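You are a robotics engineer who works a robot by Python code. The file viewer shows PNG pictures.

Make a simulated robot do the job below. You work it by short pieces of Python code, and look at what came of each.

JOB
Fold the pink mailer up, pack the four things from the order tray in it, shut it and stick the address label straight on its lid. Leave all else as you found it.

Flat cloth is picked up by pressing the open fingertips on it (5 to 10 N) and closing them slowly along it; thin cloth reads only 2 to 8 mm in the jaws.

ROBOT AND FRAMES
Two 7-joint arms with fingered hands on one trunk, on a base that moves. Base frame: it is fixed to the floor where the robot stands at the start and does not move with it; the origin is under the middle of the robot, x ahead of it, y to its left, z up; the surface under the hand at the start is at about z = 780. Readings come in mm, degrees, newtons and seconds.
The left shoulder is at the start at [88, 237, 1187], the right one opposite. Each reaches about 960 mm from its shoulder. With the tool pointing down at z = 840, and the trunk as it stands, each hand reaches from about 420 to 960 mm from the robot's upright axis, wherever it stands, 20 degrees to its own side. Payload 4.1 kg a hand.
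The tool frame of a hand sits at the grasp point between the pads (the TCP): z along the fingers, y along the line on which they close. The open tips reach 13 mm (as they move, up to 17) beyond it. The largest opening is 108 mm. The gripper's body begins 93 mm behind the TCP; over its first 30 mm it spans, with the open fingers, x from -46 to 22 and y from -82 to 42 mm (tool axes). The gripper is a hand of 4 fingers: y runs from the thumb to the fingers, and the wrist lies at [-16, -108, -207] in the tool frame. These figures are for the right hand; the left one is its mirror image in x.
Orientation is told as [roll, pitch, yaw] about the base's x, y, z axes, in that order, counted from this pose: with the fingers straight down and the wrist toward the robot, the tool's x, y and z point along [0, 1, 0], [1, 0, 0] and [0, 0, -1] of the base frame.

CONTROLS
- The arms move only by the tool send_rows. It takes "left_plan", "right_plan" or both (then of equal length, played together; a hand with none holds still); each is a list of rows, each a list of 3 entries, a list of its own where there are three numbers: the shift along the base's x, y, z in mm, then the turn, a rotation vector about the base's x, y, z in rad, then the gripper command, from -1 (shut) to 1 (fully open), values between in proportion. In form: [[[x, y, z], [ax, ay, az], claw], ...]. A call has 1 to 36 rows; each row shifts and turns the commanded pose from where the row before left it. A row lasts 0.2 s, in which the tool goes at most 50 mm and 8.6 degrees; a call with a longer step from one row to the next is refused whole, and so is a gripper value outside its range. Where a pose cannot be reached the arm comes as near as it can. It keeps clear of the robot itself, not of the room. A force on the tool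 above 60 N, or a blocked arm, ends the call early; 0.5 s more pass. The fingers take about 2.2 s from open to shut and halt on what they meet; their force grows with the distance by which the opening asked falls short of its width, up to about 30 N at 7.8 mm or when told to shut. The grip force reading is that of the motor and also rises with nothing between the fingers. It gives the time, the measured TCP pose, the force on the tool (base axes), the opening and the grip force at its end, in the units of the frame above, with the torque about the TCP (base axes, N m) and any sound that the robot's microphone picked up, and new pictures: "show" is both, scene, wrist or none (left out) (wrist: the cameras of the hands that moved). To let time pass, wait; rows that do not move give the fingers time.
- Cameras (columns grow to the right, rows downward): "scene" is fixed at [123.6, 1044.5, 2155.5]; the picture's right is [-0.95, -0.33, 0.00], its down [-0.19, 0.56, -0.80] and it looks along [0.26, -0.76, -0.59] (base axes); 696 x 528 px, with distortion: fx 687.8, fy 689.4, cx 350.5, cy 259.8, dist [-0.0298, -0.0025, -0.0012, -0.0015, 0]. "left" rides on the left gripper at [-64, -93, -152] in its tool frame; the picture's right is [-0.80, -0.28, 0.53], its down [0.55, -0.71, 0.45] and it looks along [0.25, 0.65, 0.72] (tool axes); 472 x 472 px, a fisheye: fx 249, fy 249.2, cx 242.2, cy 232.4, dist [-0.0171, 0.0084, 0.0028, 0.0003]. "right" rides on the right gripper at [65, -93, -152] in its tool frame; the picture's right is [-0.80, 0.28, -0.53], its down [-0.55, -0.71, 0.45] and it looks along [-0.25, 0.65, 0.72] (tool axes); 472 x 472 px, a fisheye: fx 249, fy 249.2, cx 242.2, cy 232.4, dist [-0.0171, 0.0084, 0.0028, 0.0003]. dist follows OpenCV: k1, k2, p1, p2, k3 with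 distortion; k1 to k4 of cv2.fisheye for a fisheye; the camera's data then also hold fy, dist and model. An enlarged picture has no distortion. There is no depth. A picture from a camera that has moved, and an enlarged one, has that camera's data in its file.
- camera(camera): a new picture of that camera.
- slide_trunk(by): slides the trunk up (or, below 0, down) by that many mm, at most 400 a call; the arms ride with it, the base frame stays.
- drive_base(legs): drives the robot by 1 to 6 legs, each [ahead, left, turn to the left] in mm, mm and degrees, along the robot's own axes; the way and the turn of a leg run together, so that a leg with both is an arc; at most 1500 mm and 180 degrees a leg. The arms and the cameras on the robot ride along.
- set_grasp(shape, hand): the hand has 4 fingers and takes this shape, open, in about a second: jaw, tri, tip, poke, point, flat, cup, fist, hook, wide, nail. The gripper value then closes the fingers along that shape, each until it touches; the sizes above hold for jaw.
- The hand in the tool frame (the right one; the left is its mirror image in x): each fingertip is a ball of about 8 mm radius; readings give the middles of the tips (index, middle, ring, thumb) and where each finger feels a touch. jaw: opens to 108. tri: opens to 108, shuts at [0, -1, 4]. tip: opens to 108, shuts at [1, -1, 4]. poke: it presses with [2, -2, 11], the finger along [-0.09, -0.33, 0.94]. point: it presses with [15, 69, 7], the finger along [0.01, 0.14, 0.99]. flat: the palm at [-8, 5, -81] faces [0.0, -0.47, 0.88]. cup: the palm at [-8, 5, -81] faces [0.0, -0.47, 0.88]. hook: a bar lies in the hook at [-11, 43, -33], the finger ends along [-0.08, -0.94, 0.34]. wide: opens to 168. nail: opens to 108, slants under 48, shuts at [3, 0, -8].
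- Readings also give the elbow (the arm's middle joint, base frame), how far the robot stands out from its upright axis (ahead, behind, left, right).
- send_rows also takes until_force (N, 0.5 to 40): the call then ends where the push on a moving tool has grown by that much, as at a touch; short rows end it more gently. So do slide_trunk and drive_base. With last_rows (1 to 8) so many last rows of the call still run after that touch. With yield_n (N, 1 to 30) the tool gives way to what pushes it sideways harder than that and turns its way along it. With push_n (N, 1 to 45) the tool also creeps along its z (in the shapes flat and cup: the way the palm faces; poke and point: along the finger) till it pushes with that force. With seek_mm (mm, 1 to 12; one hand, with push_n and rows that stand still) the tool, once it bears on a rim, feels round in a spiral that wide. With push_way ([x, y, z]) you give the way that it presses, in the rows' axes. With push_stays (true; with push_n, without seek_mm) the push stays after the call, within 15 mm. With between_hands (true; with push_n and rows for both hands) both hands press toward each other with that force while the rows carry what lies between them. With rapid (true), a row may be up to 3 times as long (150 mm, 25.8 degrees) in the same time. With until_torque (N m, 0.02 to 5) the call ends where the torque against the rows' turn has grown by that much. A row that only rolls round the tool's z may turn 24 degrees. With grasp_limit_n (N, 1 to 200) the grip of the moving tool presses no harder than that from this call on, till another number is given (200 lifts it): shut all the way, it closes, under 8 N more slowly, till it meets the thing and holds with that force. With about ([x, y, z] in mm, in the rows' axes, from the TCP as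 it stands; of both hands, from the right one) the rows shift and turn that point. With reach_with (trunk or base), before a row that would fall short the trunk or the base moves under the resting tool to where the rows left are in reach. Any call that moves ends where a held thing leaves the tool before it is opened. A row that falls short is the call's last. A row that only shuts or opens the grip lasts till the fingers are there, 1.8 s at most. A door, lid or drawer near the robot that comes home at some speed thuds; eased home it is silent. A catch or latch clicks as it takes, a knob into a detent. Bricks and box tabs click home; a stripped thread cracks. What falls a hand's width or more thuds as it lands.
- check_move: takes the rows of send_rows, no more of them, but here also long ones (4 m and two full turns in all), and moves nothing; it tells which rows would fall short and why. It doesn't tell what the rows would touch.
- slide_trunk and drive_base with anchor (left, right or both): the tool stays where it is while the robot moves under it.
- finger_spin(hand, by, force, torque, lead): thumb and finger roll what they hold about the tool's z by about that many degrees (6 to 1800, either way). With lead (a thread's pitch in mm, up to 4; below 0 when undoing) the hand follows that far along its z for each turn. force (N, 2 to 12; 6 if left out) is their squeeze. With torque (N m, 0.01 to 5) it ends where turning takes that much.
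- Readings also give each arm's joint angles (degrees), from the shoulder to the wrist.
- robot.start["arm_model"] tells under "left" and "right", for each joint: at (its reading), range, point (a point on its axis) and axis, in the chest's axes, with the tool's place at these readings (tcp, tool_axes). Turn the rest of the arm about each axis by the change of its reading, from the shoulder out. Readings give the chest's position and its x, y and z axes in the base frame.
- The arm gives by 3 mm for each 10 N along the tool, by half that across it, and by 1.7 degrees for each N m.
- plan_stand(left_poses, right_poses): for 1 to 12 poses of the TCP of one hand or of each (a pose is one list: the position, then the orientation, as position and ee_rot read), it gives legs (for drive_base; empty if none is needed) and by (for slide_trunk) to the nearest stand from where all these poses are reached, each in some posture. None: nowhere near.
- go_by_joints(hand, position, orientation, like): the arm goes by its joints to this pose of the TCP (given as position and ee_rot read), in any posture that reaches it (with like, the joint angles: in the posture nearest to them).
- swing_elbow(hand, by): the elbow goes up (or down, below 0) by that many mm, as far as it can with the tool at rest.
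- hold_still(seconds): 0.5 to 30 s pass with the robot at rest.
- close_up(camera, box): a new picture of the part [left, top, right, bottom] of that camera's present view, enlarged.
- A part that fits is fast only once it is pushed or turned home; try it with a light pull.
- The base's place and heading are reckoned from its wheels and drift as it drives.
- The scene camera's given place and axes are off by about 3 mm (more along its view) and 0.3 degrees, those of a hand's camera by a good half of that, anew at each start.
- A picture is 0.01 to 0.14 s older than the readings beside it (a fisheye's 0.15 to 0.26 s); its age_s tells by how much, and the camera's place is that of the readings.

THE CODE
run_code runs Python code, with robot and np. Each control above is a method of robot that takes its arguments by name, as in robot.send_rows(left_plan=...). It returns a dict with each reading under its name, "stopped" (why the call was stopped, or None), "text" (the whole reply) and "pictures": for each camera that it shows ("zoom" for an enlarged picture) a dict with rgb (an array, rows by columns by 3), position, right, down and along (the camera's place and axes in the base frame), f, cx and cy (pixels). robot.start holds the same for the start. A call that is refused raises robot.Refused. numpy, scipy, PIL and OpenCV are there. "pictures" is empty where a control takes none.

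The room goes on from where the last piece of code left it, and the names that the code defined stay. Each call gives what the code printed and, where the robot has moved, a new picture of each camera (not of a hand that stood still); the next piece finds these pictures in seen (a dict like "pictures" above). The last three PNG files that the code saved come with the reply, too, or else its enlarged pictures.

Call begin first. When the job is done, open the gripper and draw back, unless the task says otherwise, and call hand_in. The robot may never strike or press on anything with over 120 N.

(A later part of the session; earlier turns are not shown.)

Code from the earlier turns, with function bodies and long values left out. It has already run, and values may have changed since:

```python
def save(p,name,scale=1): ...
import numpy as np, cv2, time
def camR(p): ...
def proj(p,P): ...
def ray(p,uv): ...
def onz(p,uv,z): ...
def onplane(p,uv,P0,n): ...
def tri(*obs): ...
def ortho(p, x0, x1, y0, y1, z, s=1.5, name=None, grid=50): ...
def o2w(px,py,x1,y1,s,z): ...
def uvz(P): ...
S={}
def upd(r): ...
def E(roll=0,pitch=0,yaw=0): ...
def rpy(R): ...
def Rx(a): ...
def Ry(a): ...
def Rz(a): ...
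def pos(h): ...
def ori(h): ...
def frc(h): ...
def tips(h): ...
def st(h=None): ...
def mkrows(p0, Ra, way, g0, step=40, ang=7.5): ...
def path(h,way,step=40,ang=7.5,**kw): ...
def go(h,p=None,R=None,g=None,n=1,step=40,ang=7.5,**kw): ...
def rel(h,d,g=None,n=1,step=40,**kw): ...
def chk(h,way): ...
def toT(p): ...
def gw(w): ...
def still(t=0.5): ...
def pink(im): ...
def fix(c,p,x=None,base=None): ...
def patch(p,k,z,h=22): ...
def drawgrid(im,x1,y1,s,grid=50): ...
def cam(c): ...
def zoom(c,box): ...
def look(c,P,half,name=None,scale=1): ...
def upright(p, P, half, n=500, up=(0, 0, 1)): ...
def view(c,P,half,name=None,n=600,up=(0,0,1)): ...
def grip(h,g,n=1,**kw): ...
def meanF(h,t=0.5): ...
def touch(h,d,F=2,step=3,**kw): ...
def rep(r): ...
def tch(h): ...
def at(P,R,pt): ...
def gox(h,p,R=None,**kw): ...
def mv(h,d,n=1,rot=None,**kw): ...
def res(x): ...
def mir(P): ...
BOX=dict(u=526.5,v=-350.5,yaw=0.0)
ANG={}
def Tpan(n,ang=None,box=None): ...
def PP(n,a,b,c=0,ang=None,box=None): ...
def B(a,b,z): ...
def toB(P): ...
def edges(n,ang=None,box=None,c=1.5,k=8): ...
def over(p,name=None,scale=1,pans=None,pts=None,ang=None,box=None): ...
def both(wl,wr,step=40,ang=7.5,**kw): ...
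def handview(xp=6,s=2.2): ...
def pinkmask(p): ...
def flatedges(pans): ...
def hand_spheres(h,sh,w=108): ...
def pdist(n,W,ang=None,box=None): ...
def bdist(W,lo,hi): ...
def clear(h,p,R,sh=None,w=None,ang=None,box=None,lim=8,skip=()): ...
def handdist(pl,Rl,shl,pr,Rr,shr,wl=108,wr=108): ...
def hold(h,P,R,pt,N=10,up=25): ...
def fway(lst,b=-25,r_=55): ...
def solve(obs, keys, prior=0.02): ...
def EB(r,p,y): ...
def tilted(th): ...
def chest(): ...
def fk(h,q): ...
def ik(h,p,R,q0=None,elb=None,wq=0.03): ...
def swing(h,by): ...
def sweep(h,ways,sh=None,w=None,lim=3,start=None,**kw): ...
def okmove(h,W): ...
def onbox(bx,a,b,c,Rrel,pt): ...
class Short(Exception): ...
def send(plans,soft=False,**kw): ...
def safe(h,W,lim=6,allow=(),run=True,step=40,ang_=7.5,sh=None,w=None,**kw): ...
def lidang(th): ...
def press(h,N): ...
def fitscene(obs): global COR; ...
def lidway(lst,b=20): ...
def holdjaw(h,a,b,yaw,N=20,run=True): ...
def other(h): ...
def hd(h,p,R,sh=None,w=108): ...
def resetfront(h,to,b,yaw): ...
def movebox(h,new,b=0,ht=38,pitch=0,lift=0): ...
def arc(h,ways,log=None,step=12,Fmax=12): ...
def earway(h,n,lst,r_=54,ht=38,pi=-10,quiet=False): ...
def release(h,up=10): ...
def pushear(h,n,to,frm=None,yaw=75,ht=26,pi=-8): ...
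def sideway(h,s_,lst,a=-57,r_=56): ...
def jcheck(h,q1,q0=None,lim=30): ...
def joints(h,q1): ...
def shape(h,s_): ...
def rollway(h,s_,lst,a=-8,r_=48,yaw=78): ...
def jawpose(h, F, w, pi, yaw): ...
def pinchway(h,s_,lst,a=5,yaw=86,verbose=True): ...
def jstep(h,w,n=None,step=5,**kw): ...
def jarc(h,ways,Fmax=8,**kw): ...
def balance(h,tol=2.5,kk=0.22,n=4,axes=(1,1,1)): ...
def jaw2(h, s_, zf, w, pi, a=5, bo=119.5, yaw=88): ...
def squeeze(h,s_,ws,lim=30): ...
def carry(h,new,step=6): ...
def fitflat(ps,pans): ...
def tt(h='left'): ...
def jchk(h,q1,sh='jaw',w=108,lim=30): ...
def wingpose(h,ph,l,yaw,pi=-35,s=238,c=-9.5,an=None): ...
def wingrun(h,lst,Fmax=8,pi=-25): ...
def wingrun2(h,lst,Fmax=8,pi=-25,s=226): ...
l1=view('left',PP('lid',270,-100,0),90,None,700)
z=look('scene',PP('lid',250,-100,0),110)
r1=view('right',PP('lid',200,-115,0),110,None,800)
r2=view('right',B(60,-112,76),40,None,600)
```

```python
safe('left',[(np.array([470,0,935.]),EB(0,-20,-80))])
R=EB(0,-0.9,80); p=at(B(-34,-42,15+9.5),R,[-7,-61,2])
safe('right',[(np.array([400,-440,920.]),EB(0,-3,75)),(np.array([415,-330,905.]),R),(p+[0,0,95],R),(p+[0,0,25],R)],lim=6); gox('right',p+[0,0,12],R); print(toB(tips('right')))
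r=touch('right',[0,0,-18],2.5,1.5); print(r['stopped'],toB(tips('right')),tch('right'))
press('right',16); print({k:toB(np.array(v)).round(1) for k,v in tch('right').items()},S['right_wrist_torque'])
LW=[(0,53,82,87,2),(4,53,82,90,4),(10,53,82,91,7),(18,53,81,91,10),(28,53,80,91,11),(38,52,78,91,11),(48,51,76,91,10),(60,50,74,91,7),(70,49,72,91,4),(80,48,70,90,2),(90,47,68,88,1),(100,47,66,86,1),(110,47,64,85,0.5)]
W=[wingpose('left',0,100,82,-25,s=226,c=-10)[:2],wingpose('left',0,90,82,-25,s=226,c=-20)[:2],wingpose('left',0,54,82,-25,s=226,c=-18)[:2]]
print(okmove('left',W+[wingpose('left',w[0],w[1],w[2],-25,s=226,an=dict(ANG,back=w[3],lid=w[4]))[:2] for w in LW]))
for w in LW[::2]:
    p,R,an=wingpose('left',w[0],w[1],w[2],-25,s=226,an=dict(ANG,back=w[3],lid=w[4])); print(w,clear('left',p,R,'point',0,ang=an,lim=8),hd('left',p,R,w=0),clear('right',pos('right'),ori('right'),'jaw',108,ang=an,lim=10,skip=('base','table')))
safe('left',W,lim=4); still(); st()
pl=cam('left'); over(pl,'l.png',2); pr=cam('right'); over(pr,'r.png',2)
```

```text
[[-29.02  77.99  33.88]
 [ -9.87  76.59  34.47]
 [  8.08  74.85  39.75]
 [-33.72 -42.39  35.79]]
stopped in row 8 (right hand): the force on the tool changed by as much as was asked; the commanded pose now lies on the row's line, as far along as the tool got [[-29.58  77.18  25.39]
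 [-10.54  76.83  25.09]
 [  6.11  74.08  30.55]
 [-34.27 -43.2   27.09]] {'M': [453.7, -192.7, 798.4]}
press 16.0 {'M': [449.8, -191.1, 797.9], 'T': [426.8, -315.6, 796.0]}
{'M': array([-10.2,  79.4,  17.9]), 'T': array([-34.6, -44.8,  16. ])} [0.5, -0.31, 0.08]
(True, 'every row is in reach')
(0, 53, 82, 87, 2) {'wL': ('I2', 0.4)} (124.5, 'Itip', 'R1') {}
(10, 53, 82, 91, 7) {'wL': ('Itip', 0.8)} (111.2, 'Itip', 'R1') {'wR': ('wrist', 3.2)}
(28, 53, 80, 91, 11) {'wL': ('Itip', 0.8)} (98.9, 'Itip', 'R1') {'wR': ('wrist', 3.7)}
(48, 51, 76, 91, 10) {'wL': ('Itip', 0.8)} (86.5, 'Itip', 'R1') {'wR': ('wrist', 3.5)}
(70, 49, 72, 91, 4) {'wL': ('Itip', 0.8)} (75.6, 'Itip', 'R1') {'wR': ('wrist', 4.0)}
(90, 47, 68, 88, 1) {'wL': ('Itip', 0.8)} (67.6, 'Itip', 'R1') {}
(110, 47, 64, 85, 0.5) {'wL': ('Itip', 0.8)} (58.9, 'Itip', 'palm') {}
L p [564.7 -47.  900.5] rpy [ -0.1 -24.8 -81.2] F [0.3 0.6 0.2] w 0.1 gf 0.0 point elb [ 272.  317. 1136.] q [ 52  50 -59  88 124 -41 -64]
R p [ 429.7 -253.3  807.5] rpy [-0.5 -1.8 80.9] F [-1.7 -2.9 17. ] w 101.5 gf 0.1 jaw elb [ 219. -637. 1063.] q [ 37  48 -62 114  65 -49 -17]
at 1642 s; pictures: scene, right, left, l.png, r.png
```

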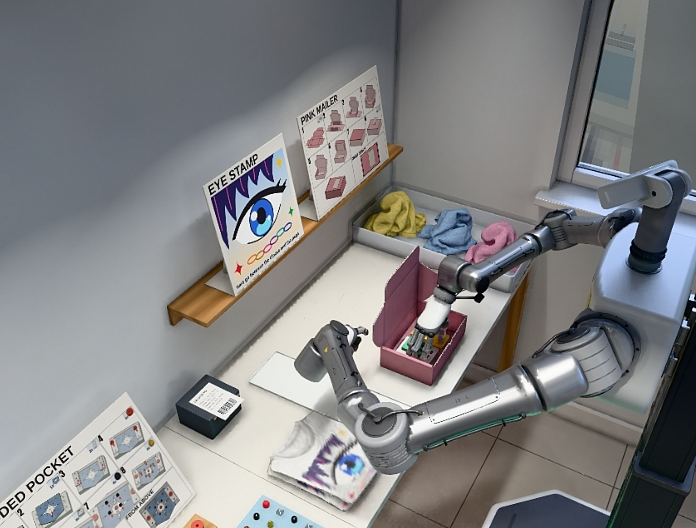

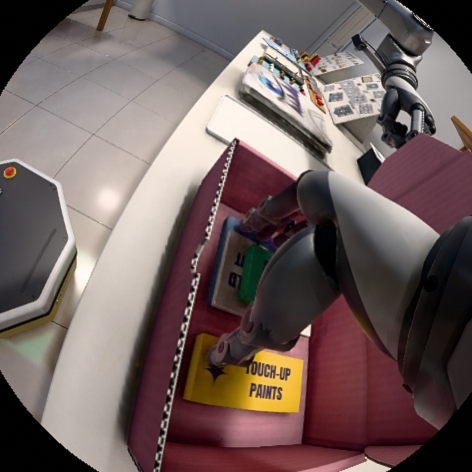

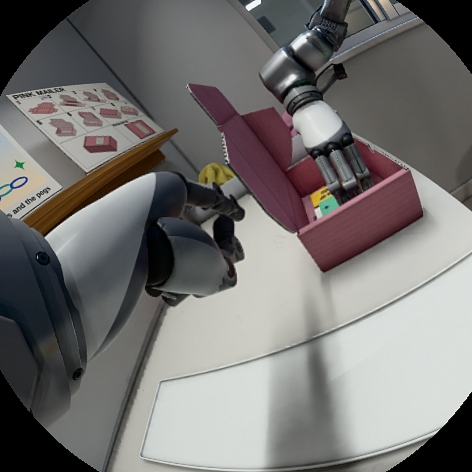

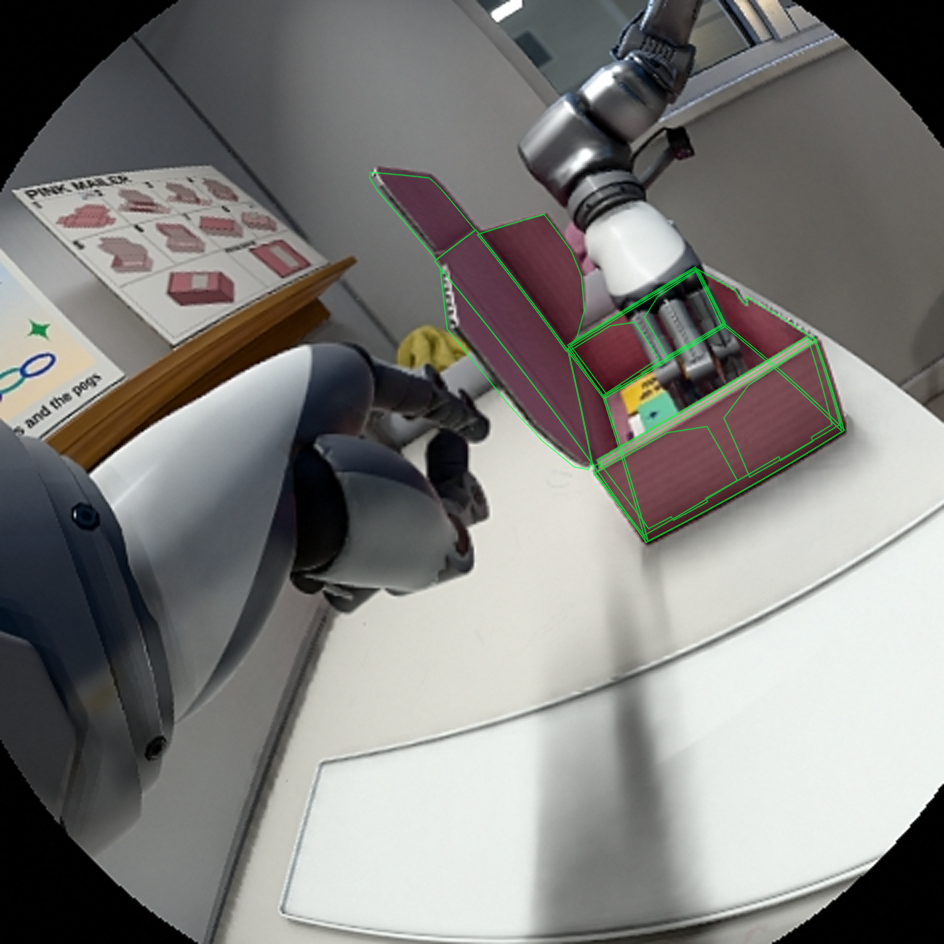

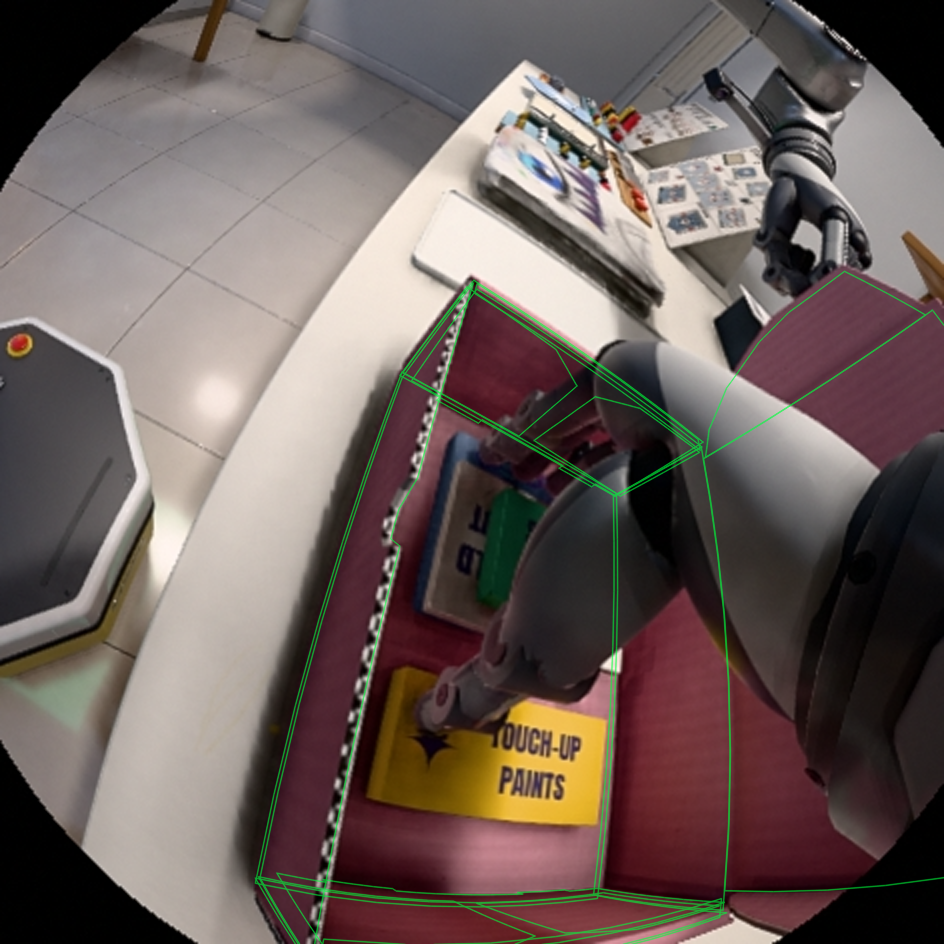

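```python
wingrun2('left',LW[:7]); print(meanF('right'))
an=dict(ANG,back=91,lid=10,wL=48)
pl=cam('left'); over(pl,'l.png',2,ang=an); pr=cam('right'); over(pr,'r.png',2,ang=an)
```

```text
(0, 53) [ 0.  -0.3 -0.1] {}
(4, 53) [ 0.2 -0.1 -0.4] {'I': [69.0, 166.0, 167.0]}
(10, 53) [ 1.4 -0.3  0.4] {'I': [59.0, 160.0, 151.0]}
(18, 53) [ 2.  -0.   0.9] {'I': [49.0, 156.0, 147.0]}
(28, 53) [2.  1.9 0.9] {'I': [40.0, 149.0, 141.0]}
(38, 52) [ 2.5  1.6 -0.3] {'I': [30.0, 145.0, 147.0]}
(48, 51) [1.4 2.  0.9] {'I': [28.0, 139.0, 141.0]}
[-1.62 -2.34 17.04]
at 1657 s; pictures: scene, left, l.png, r.png
```

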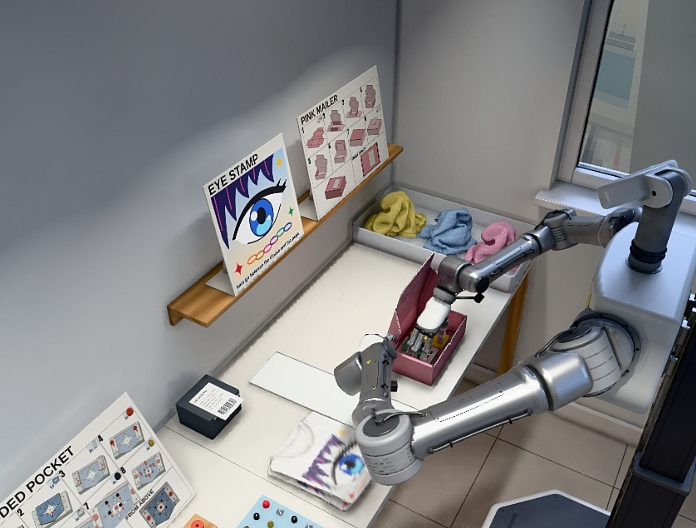

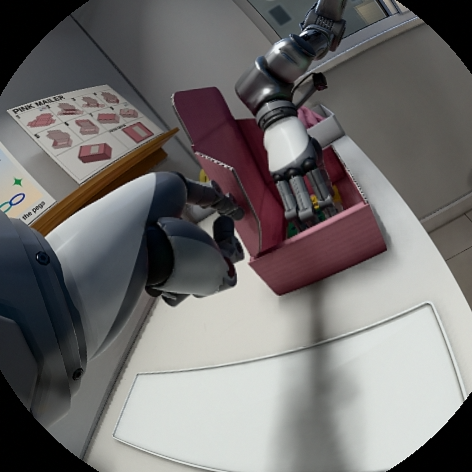

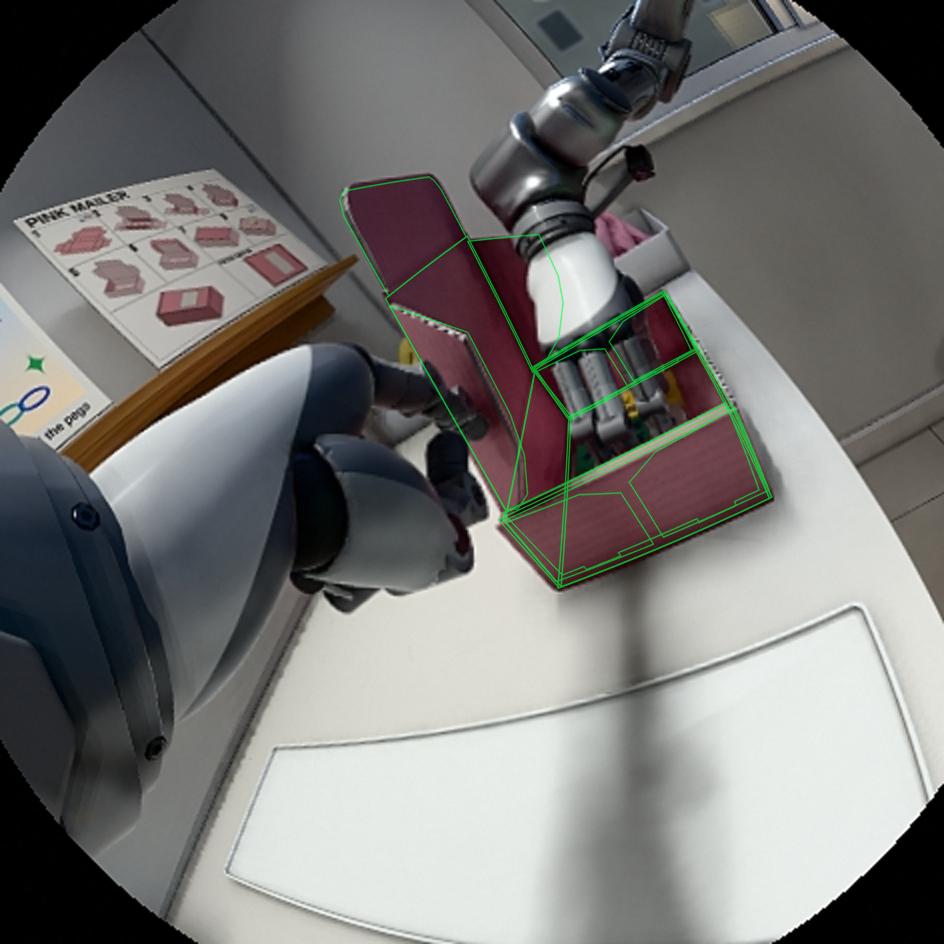

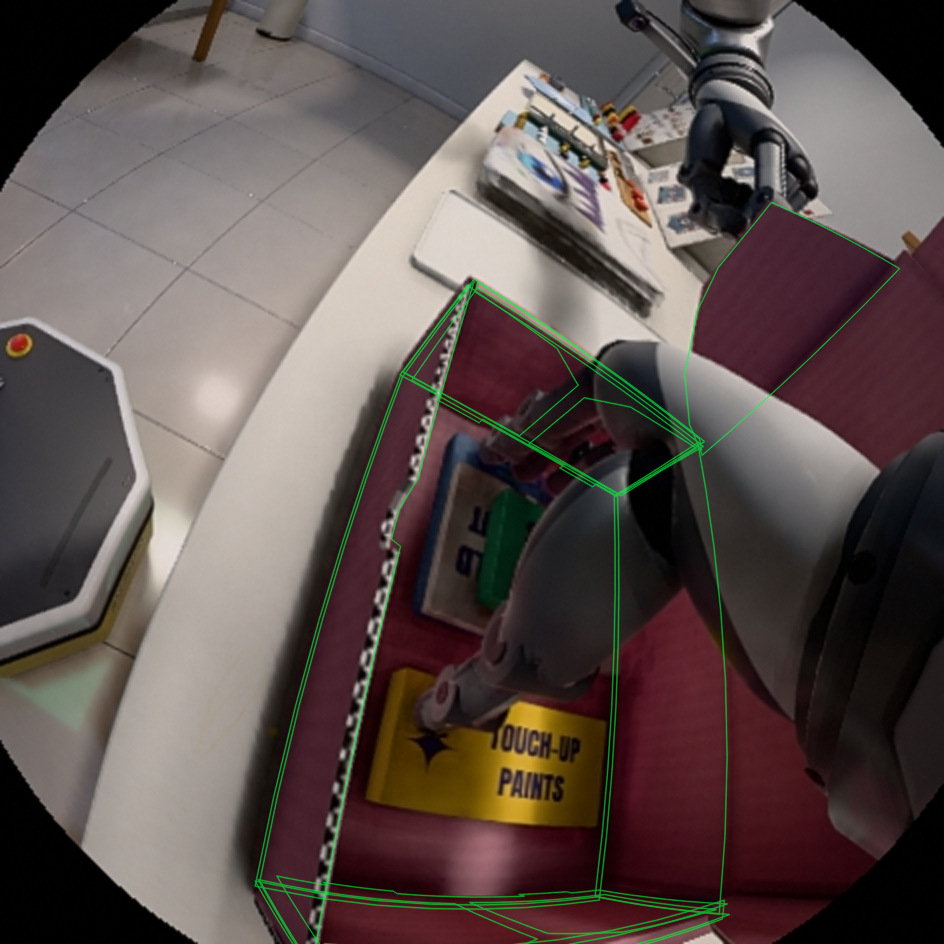

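```python
wingrun2('left',LW[7:]+[(112,47,64,85,0.5),(95,47,66,86,1),(80,47,70,87,1),(60,47,70,87,1)])
ANG.update(back=87,lid=2,wL=87)
r1=view('right',PP('lid',250,100,0),90,None,700); over(r1,'r1.png',1)
l1=view('left',PP('lid',230,100,0),110,None,800); over(l1,'l1.png',1)
z=look('scene',PP('lid',250,0,0),150); over(z,'s1.png',1)
```

```text
(60, 50) [ 1.8  1.8 -0. ] {'I': [21.0, 131.0, 142.0]}
(70, 49) [ 1.2  2.  -0.5] {'I': [24.0, 122.0, 145.0]}
(80, 48) [-0.3  1.9 -0.2] {'I': [27.0, 116.0, 148.0]}
(90, 47) [-0.4  2.  -0.4] {'I': [33.0, 106.0, 151.0]}
(100, 47) [-1.1  1.5  0.6] {'I': [38.0, 99.0, 152.0]}
(110, 47) [-0.5  2.7 -0.4] {'I': [47.0, 92.0, 154.0]}
(112, 47) [-1.2  2.1  0.6] {'I': [50.0, 91.0, 154.0]}
(95, 47) [-0.2  0.8  0.1] {'I': [36.0, 102.0, 149.0]}
(80, 47) [-0.1  0.   0.3] {}
(60, 47) [ 0.  -0.3  0.2] {}
at 1681 s; pictures: scene, left, r1.png, l1.png, s1.png
```

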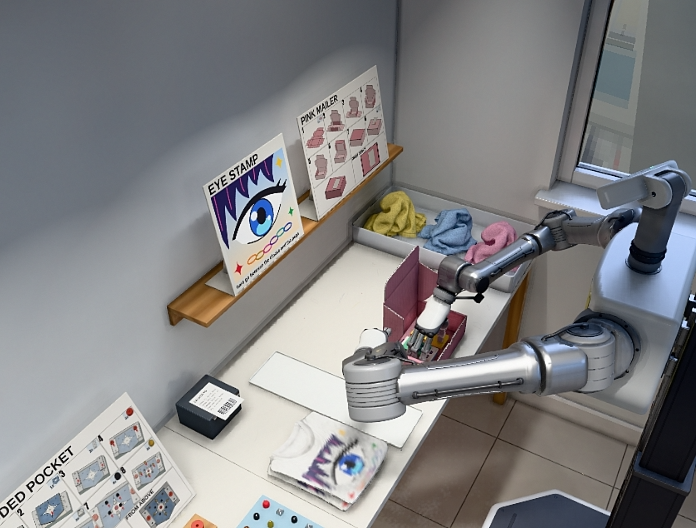

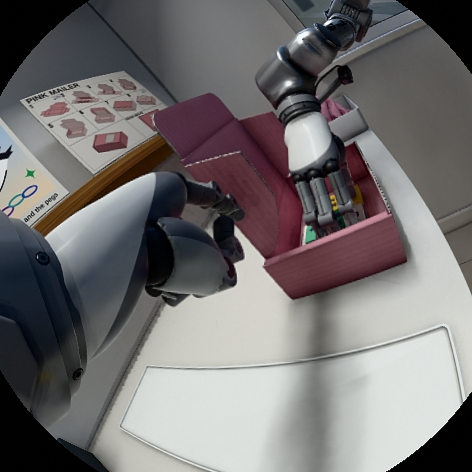

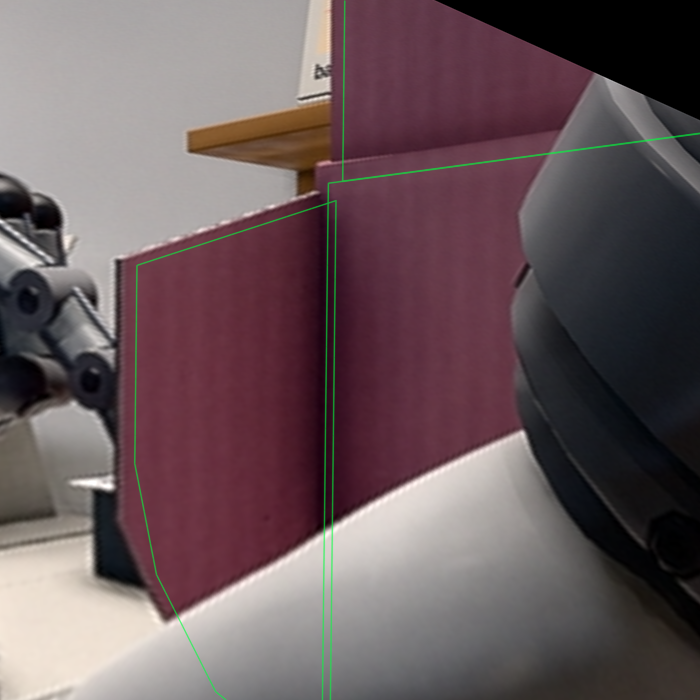

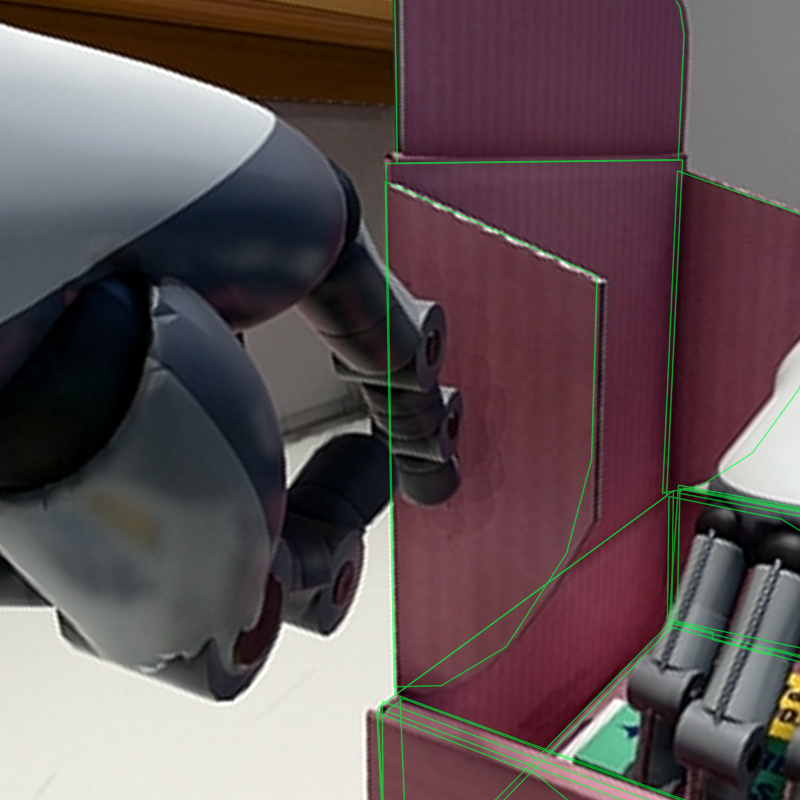

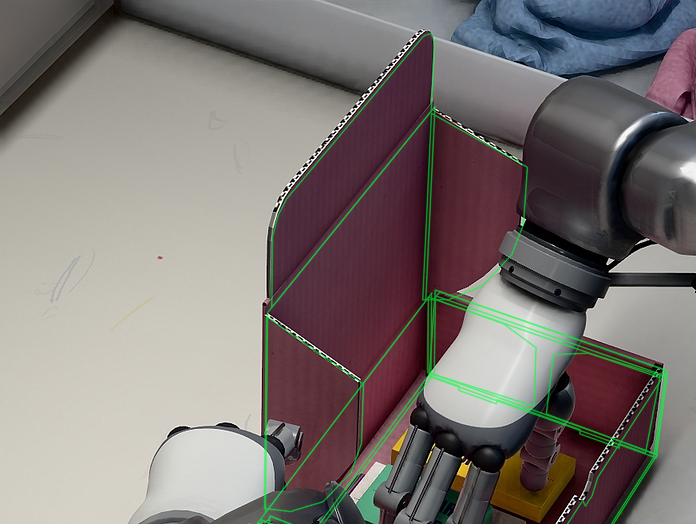

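```python
P_,r_,nm=hand_spheres('left','flat',108)
seen_=set()
for p_,rr,n_ in zip(P_,r_,nm):
    if n_ not in seen_ or n_ in('palm',): print(n_,p_.round(1),round(rr,1))
    seen_.add(n_)
print(P_[[i for i,n_ in enumerate(nm) if n_=='Mtip'][-1]],P_[[i for i,n_ in enumerate(nm) if n_=='Ttip'][-1]],P_[[i for i,n_ in enumerate(nm) if n_=='Itip'][-1]],P_[[i for i,n_ in enumerate(nm) if n_=='Rtip'][-1]])
```

```text
I1 [ -8.3  41.7 -81.7] 9.8
I2 [-10.3  78.2 -56.8] 8.3
I3 [-12.2  95.7 -38.5] 7.4
Itip [-12.7 100.7 -31. ] 7.3
palm [ -8.  35. -86.] 11.0
palm [ -7.1  25.6 -90. ] 11.6
palm [ -6.2  16.1 -94. ] 12.1
palm [ -5.3   6.7 -98. ] 12.7
palm [  -4.4   -2.8 -102. ] 13.2
palm [  -3.6  -12.2 -106. ] 13.8
palm [  -2.7  -21.7 -110. ] 14.3
palm [  -1.8  -31.1 -114. ] 14.9
palm [  -0.9  -40.6 -118. ] 15.4
palm [  -0.  -50. -122.] 16.0
M1 [ 12.   44.7 -81. ] 9.8
M2 [ 12.   81.8 -52.8] 8.3
M3 [ 11.9 103.2 -34.3] 7.4
Mtip [ 11.7 110.  -26.3] 7.3
palm [ 12.  38. -86.] 11.0
palm [ 12.2  28.2 -90. ] 11.6
palm [ 12.4  18.4 -94. ] 12.1
palm [ 12.7   8.7 -98. ] 12.7
palm [  12.9   -1.1 -102. ] 13.2
palm [  13.1  -10.9 -106. ] 13.8
palm [  13.3  -20.7 -110. ] 14.3
palm [  13.6  -30.4 -114. ] 14.9
palm [  13.8  -40.2 -118. ] 15.4
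palm [  14.  -50. -122.] 16.0
R1 [ 33.2  40.3 -83. ] 9.8
R2 [ 34.2  75.5 -55. ] 8.3
R3 [ 35.2  95.2 -37.7] 7.4
Rtip [ 35.7 101.7 -30.7] 7.3
palm [ 33.  34. -88.] 11.0
palm [ 32.5  24.7 -91.8] 11.6
palm [ 32.   15.3 -95.6] 12.1
palm [ 31.6   6.  -99.3] 12.7
palm [  31.1   -3.3 -103.1] 13.2
palm [  30.6  -12.7 -106.9] 13.8
palm [  30.1  -22.  -110.7] 14.3
palm [  29.7  -31.3 -114.4] 14.9
palm [  29.2  -40.7 -118.2] 15.4
palm [  28.7  -50.  -122. ] 16.0
T1 [  -9.   -22.2 -101.7] 13.6
T2 [-14.   12.2 -65.8] 11.1
T3 [-14.   40.7 -42.5] 8.8
Ttip [-14.   48.7 -35. ] 8.1
flange [  16.  -62. -145.] 36.0
wrist [  16. -108. -207.] 55.0
cam [ -65. -100. -160.] 26.0
[ 11.5 114.5 -21. ] [-14.  54. -30.] [-13. 104. -26.] [ 36. 106. -26.]
at 1681 s; pictures: none, as the robot has not moved
```

```python
CF=np.array([12,89.2,-31.5])
def flappose(bk,ld,ph,tau,b=60,psi=-30,up=0):
    an=dict(ANG,back=bk,lid=ld,flap=ph); R=Rz(BOX['yaw'])@Ry(tau)@E(0,-41,psi)
    n=R@np.array([0,-0.655,0.756]); return at(PP('flap',357.5,b,-1.5,an)-n*up,R,CF),R,an
print(flappose(87,2,0,10)[1]@np.array([0,-0.655,0.756]))
FP=[(87,2,0,4),(87,6,1,2),(87,9,3,0),(85,8,15,-3),(85,7,30,-7),(85,6,45,-11),(85,5,60,-15),(85,5,75,-18),(85,5,85,-20),(85,5,95,-21)]
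safe('left',[(pos('left')+[0,60,15],ori('left')),(np.array([480,20,1000.]),EB(0,-35,-50))],lim=3)
shape('left','flat')
W0=[(np.array([440,-90,1085.]),flappose(*FP[0])[1]),flappose(*FP[0],up=30)[:2],flappose(*FP[0],up=10)[:2]]
print(okmove('left',W0+[flappose(*w)[:2] for w in FP]))
for w in FP:
    p,R,an=flappose(*w); print(w,p.round(),clear('left',p,R,'flat',108,ang=an,lim=10),hd('left',p,R,'flat'),clear('right',pos('right'),ori('right'),'jaw',108,ang=an,lim=10,skip=('base','table')))
st('left')
```

```text
[-0.17 -0.   -0.99]
(False, 'left hand would fall short: row 2, 3, 4, 5, 6, 7, 8, 9, 10, 11 (row 2: joint 4, 5 at its end (1 is at the shoulder); short by 36.0 mm and 5.0 degrees; another posture of the arm reaches the last pose; with reach_with the robot looks for a place from which the ')
(87, 2, 0, 4) [ 493. -197.  983.] {'flap': ('Itip', -2.8)} (108.5, 'T3', 'flange') {}
(87, 6, 1, 2) [ 480. -197.  982.] {'flap': ('Itip', -2.7)} (101.2, 'Ttip', 'flange') {}
(87, 9, 3, 0) [ 470. -197.  979.] {'flap': ('Itip', -2.6)} (95.3, 'Ttip', 'flange') {'wR': ('wrist', 8.3)}
(85, 8, 15, -3) [ 474. -197.  975.] {'flap': ('Itip', -2.5)} (94.6, 'Ttip', 'flange') {}
(85, 7, 30, -7) [ 469. -197.  966.] {'flap': ('Itip', -2.3)} (86.4, 'Ttip', 'flange') {}
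(85, 6, 45, -11) [ 465. -197.  954.] {'flap': ('Itip', -2.1)} (77.9, 'Ttip', 'flange') {}
(85, 5, 60, -15) [ 464. -197.  940.] {'flap': ('Itip', -1.9)} (70.0, 'Ttip', 'flange') {}
(85, 5, 75, -18) [ 462. -197.  924.] {'flap': ('Itip', -1.8)} (55.6, 'T2', 'palm') {'flap': ('wrist', 2.0)}
(85, 5, 85, -20) [ 463. -197.  912.] {'flap': ('Itip', -1.7)} (44.0, 'T2', 'palm') {'flap': ('wrist', 0.5)}
(85, 5, 95, -21) [ 465. -197.  901.] {'flap': ('Itip', -1.7)} (32.8, 'T2', 'palm') {'flap': ('wrist', 3.0)}
L p [480.6  18.3 999.3] rpy [  0.1 -34.9 -49.1] F [ 1.1 -0.8  0. ] w 103.8 gf 0.0 flat elb [ 210.  394. 1337.] q [  81   78 -107  130  134   24  -50]
at 1686 s; pictures: scene, left
```

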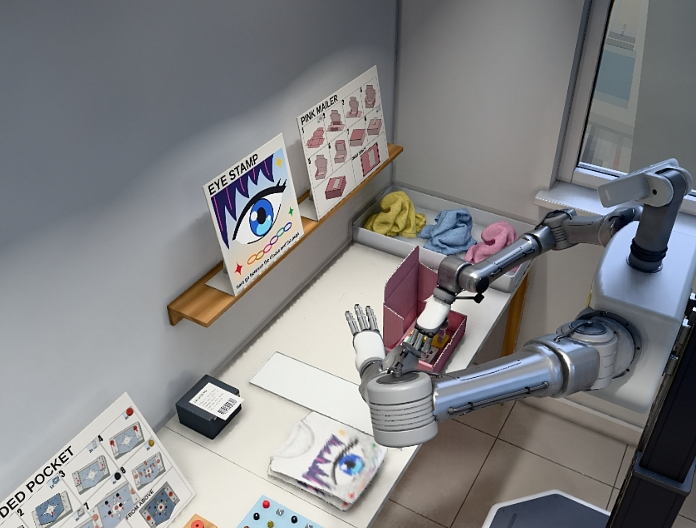

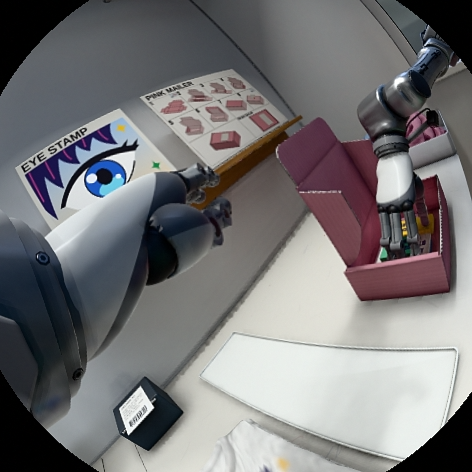

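```python
CF=np.array([12,86.5,-33.5])
FP=[(87,2,0,4),(87,6,1,2),(87,9,3,0),(85,8,15,-3),(85,6,30,-7),(85,4,45,-10),(85,3,60,-14),(85,2,75,-16),(85,2,85,-18),(85,2,95,-19)]
for psi in (-15,-25,-35):
  for q0 in ([40,50,-40,130,0,-30,60],[30,40,-20,130,60,-40,0],[60,70,-70,130,-30,40,110],[60,70,-70,130,100,-30,-30]):
    out=[];q=q0
    for w in (FP[0],FP[5],FP[-1]):
        p,R,an=flappose(*w,psi=psi); q,e,P=ik('left',p,R,q); out.append((q.round().astype(int).tolist(),round(e,1),P[3].round().astype(int).tolist()))
    print(psi,out)
```

```text
-15 [([29, 16, -60, 114, -30, -71, 64], np.float64(0.0), [187, 143, 942]), ([24, 19, -67, 107, -55, -63, 79], np.float64(0.0), [156, 168, 931]), ([25, 21, -73, 94, -73, -62, 99], np.float64(0.0), [156, 178, 933])]
-15 [([8, -9, -40, 112, -34, -56, 28], np.float64(0.1), [56, 1, 896]), ([-5, -9, -40, 106, -57, -29, 42], np.float64(0.0), [-23, 3, 888]), ([5, 8, -48, 93, -91, -36, 94], np.float64(0.1), [38, 114, 885])]
-15 [([47, 27, -79, 116, -24, -80, 87], np.float64(0.1), [278, 191, 1034]), ([43, 26, -87, 109, -46, -80, 95], np.float64(0.0), [256, 192, 1011]), ([41, 24, -93, 95, -60, -80, 107], np.float64(0.0), [244, 182, 996])]
-15 [([20, 7, -52, 113, -33, -66, 51], np.float64(0.1), [136, 99, 911]), ([14, 12, -58, 106, -58, -52, 70], np.float64(0.0), [97, 133, 900]), ([17, 17, -63, 94, -79, -52, 96], np.float64(0.0), [109, 160, 909])]
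-25 [([29, 23, -59, 117, -23, -61, 61], np.float64(0.0), [189, 188, 955]), ([21, 23, -62, 110, -51, -48, 73], np.float64(0.0), [137, 197, 930]), ([22, 25, -67, 97, -76, -46, 99], np.float64(0.0), [140, 210, 936])]
-25 [([9, -6, -36, 117, -16, -54, 16], np.float64(0.1), [61, 24, 892]), ([-4, -7, -38, 113, -27, -28, 13], np.float64(0.0), [-21, 17, 885]), ([-11, -12, -32, 101, -29, -3, 5], np.float64(0.0), [-60, -12, 893])]
-25 [([50, 35, -82, 118, -23, -67, 91], np.float64(0.1), [284, 236, 1070]), ([44, 33, -88, 111, -47, -68, 98], np.float64(0.0), [259, 234, 1036]), ([42, 30, -93, 98, -64, -69, 109], np.float64(0.0), [248, 221, 1016])]
-25 [([11, 0, -40, 117, -18, -55, 24], np.float64(0.1), [80, 58, 893]), ([-2, -3, -40, 112, -33, -28, 23], np.float64(0.0), [-7, 43, 882]), ([-11, -11, -31, 100, -36, -1, 13], np.float64(0.0), [-59, -11, 893])]
-35 [([30, 29, -58, 118, -14, -49, 59], np.float64(0.0), [194, 229, 976]), ([16, 24, -55, 112, -39, -33, 60], np.float64(0.0), [112, 209, 924]), ([19, 28, -59, 98, -81, -29, 101], np.float64(0.1), [125, 232, 939])]
-35 [([12, 3, -34, 120, 1, -54, 11], np.float64(0.0), [86, 78, 894]), ([1, 3, -38, 117, -7, -31, 4], np.float64(0.0), [14, 80, 881]), ([-4, 2, -37, 107, -9, -9, -3], np.float64(0.0), [-21, 75, 880])]
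-35 [([52, 42, -84, 117, -24, -51, 95], np.float64(0.0), [283, 272, 1101]), ([45, 39, -86, 111, -50, -53, 100], np.float64(0.0), [254, 269, 1056]), ([42, 36, -90, 99, -69, -55, 113], np.float64(0.0), [243, 254, 1033])]
-35 [([14, 6, -37, 120, -1, -52, 16], np.float64(0.1), [98, 100, 897]), ([2, 5, -39, 117, -11, -30, 9], np.float64(0.0), [22, 95, 882]), ([-4, 2, -37, 106, -14, -8, 2], np.float64(0.0), [-19, 79, 880])]
at 1686 s; pictures: none, as the robot has not moved
```

```python
Rf=flappose(*FP[0],psi=-25)[1]
safe('left',[(np.array([490,110,1000.]),ori('left'))])
q,e,P=ik('left',np.array([500,60,1010.]),Rf,[35,55,-60,125,-20,-50,75]); print(q.round(),e,P[3].round())
c=jchk('left',q,'flat'); print(c); st('left')
```

```text
[ 21.  67. -49. 126. -18. -32.  84.] 0.015696025994300936 [  98.  421. 1114.]
({}, array([ 12.,  36., 963.]), array([ 500.,  439., 1308.]), array([[ 487.,  113., 1000.],
       [ 468.,   75.,  984.],
       [ 457.,   52.,  971.],
       [ 458.,   39.,  963.],
       [ 468.,   36.,  966.],
       [ 485.,   42.,  981.],
       [ 500.,   60., 1010.]]))
L p [490.7 113.3 997. ] rpy [ -0.  -34.9 -49.2] F [-0.  -0.5  0.4] w 103.8 gf 0.1 flat elb [ 137.  437. 1310.] q [ 64  88 -95 125  93  15 -15]
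at 1689 s; pictures: scene, left
```

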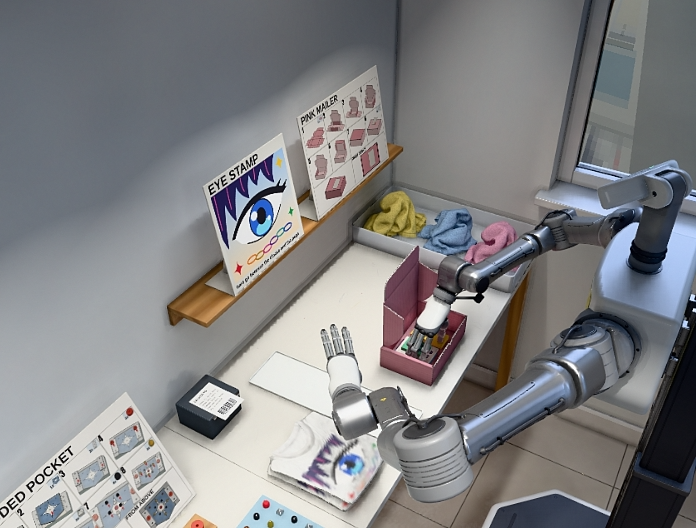

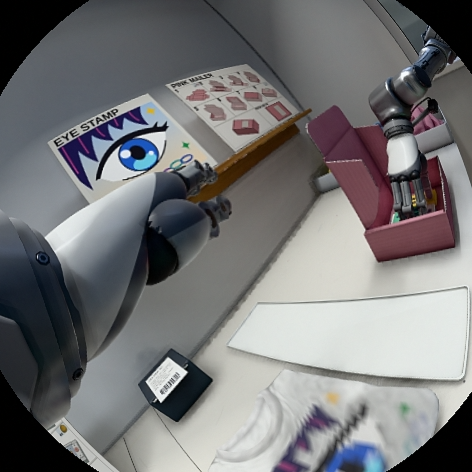

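```python
joints('left',q); st('left')
fp=lambda *w,**k: flappose(*w,psi=-25,**k)
p0,R0_,_=fp(*FP[0],up=35)
W0=[(np.r_[p0[0]-10,-60,p0[2]+25],R0_),(p0+[0,0,15],R0_),fp(*FP[0],up=12)[:2]]
print(okmove('left',W0+[fp(*w)[:2] for w in FP]))
for w in FP[::3]:
    p,R,an=fp(*w); print(w,p.round(),clear('left',p,R,'flat',108,ang=an,lim=10),hd('left',p,R,'flat'))
safe('left',W0,lim=5); gox('left',*W0[-1]); still(); st('left')
pl=cam('left'); over(pl,'l.png',2)
z=look('scene',PP('flap',340,40,0),110); over(z,'s1.png',1)
```

```text
L p [ 498.9   59.8 1010.1] rpy [ -2.4 -37.2 -22.8] F [-0.9 -0.4  0. ] w 103.8 gf 0.0 flat elb [  91.  419. 1106.] q [ 19  66 -47 127 -16 -33  80]
(True, 'every row is in reach')
(87, 2, 0, 4) [ 495. -203.  984.] {'flap': ('Itip', -1.0)} (103.9, 'T2', 'flange')
(85, 8, 15, -3) [ 476. -203.  975.] {'flap': ('Itip', -0.7)} (91.5, 'T3', 'flange')
(85, 3, 60, -14) [ 471. -203.  943.] {'flap': ('Itip', -0.2)} (69.7, 'T3', 'flange')
(85, 2, 95, -19) [ 471. -203.  905.] {'flap': ('Itip', 0.0)} (33.6, 'T2', 'palm')
L p [ 495.8 -203.2  994.7] rpy [ -2.5 -37.1 -22.3] F [0.8 0.1 0. ] w 103.8 gf 0.0 flat elb [ 242.  216. 1003.] q [ 39  29 -68 119 -21 -66  74]
at 1700 s; pictures: scene, left, l.png, s1.png
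```

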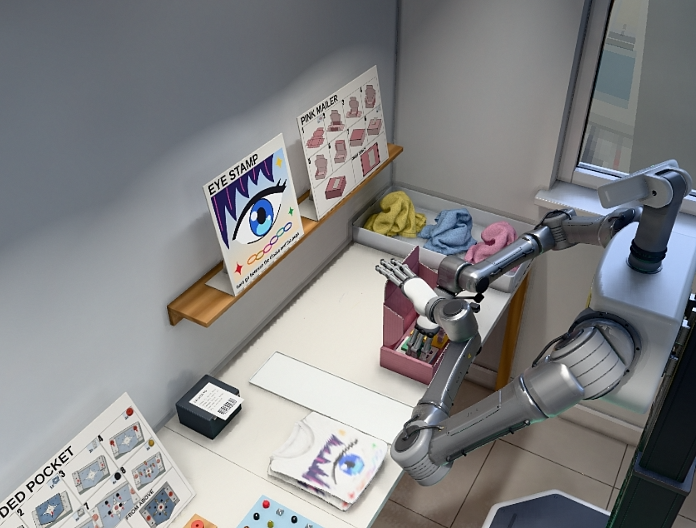

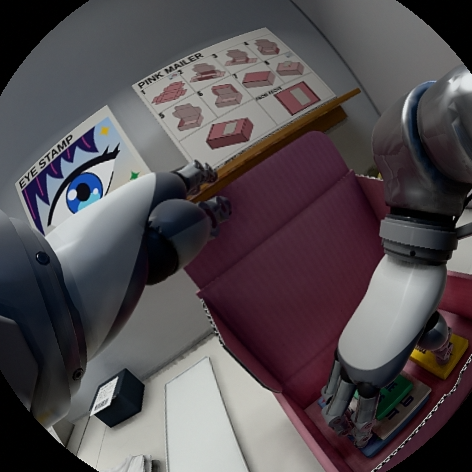

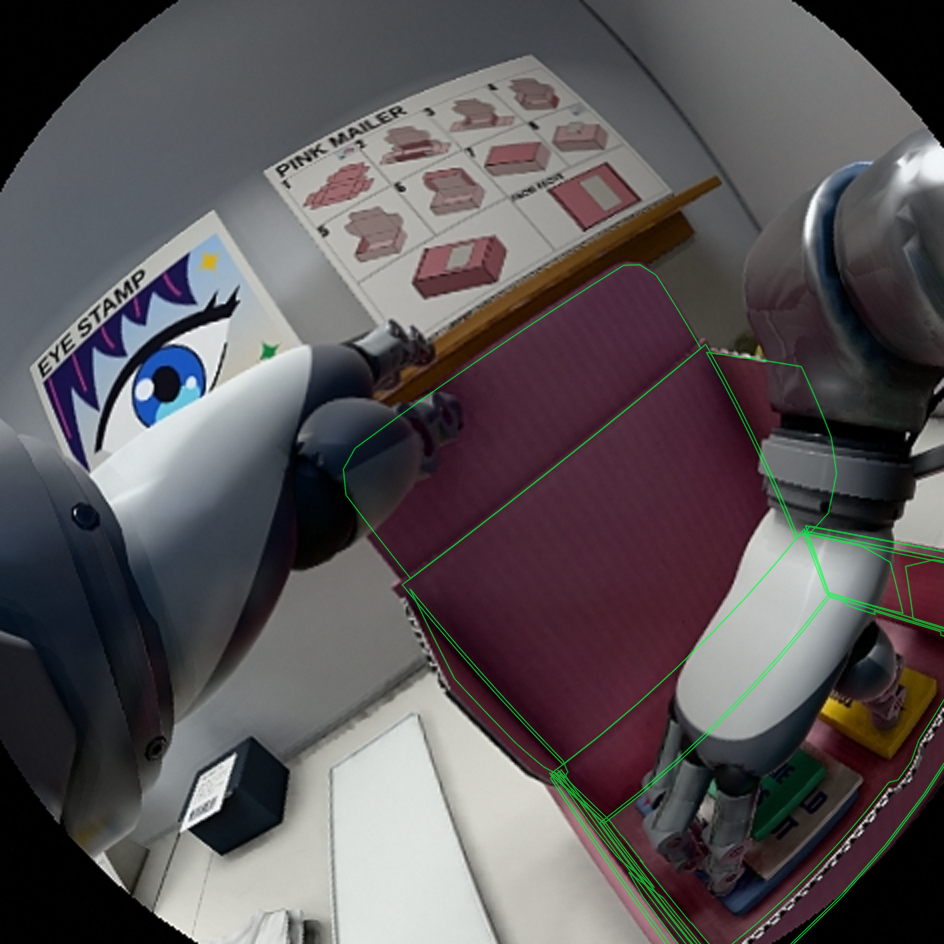

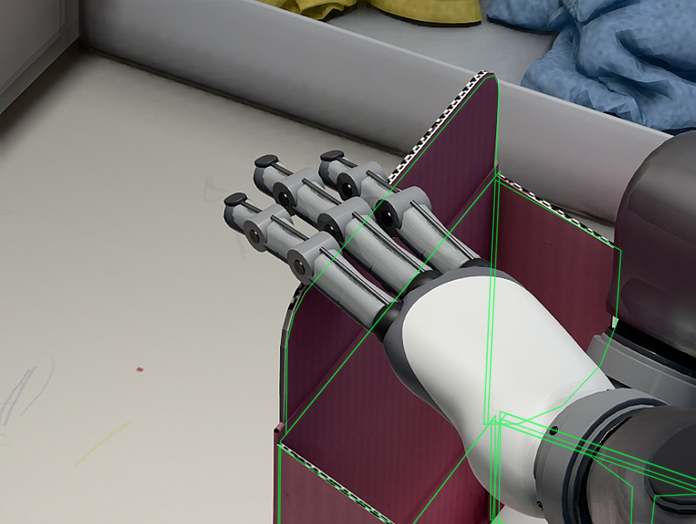

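```python
zc=zoom('left',[190,50,345,170]); save(zc,'card.png',1)
r=touch('left',[0,0,-20],2,1.5); print(r['stopped'],pos('left'),{k:toB(np.array(v)).round().tolist() for k,v in (tch('left') or {}).items()})
OFF=pos('left')-fp(*FP[0])[0]; print(OFF)
mv('left',[0,0,-2],2); print(meanF('left'))
def flaprun(lst,dz=0,Fmax=22):
    for w in lst:
        p,R,an=fp(*w); go('left',p+[0,0,OFF[2]+dz],R,step=3,ang=1.5); F=meanF('left',1); t=tch('left')
        print(w,F.round(1),{k:toB(np.array(v)).round().tolist() for k,v in (t or {}).items()},toB(PP('flap',357.5,60,0,an)).round())
        if np.linalg.norm(F)>Fmax: raise Short('force')
flaprun(FP[1:3],-2.5)
an=dict(ANG,back=87,lid=9,flap=3)
z=look('scene',PP('flap',340,0,0),130); over(z,'s1.png',1,ang=an)
```

```text
stopped in row 13 (left hand): the force on the tool changed by as much as was asked; the commanded pose now lies on the row's line, as far along as the tool got [ 495.08 -203.54  981.5 ] {'I': [78.0, 38.0, 283.0]}
[-0.38 -0.98 -2.11]
[ 0.09 -0.05  6.06]
(87, 6, 1, 2) [-0.2 -0.1  8.9] {'I': [65.0, 34.0, 282.0], 'M': [63.0, 61.0, 282.0], 'R': [64.0, 85.0, 281.0]} [ 68.  60. 282.]
(87, 9, 3, 0) [-0.5 -1.2  9.3] {'I': [48.0, 34.0, 283.0], 'R': [48.0, 85.0, 281.0]} [ 54.  60. 281.]
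at 1710 s; pictures: scene, left, card.png, s1.png
```

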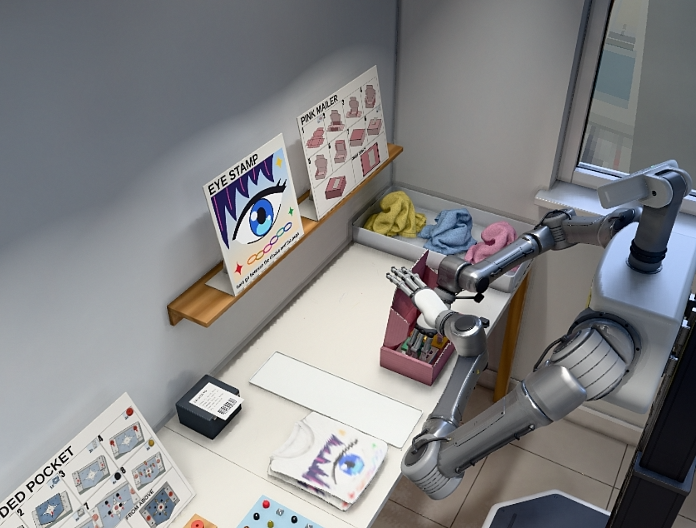

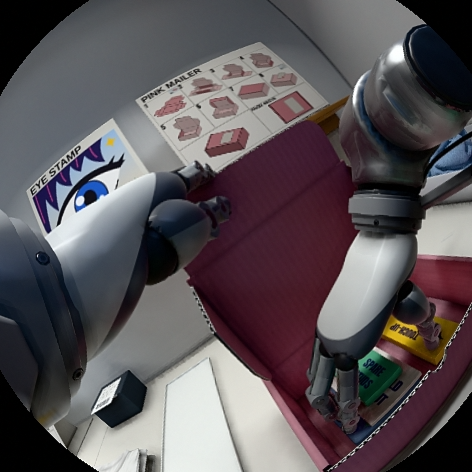

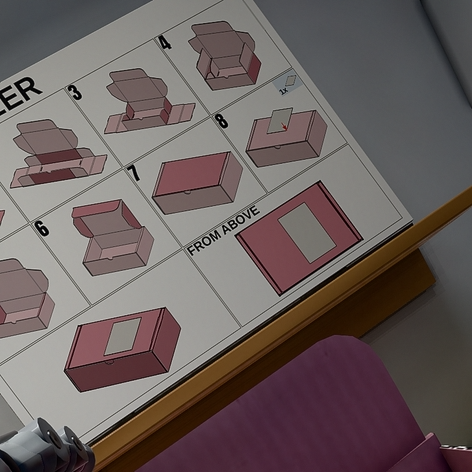

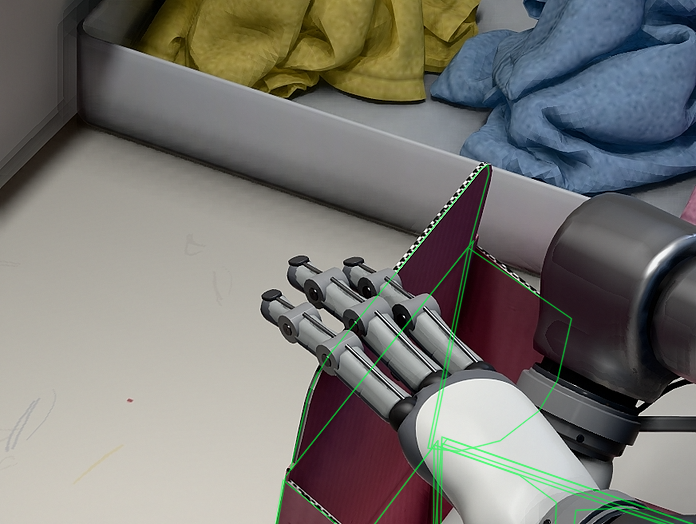

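```python
flaprun([(86,9,10,-2),(85,8,17,-3),(85,7,24,-5),(85,6,30,-7),(85,5,38,-9)],-3.5,24)
an=dict(ANG,back=85,lid=5,flap=38)
z=look('scene',PP('flap',320,0,0,an),140); over(z,'s1.png',1,ang=an)
print(meanF('right'))
```

```text
(86, 9, 10, -2) [-1.8 -1.1 17.5] {'I': [44.0, 36.0, 278.0], 'M': [44.0, 63.0, 280.0], 'R': [44.0, 87.0, 279.0]} [ 52.  60. 280.]
(85, 8, 17, -3) [-3.   0.6 23.4] {'I': [48.0, 36.0, 280.0], 'M': [48.0, 63.0, 281.0], 'R': [47.0, 88.0, 280.0]} [ 53.  60. 278.]
(85, 7, 24, -5) [-0.5  0.2  3.6] {'I': [49.0, 37.0, 255.0], 'M': [50.0, 62.0, 254.0]} [ 49.  60. 276.]
(85, 6, 30, -7) [0.2 0.  0.6] {'I': [48.0, 32.0, 268.0]} [ 47.  60. 273.]
(85, 5, 38, -9) [-0.1 -0.   2.2] {'I': [45.0, 32.0, 264.0]} [ 43.  60. 269.]
[ 0.42 -0.17  2.77]
at 1721 s; pictures: scene, left, s1.png
```

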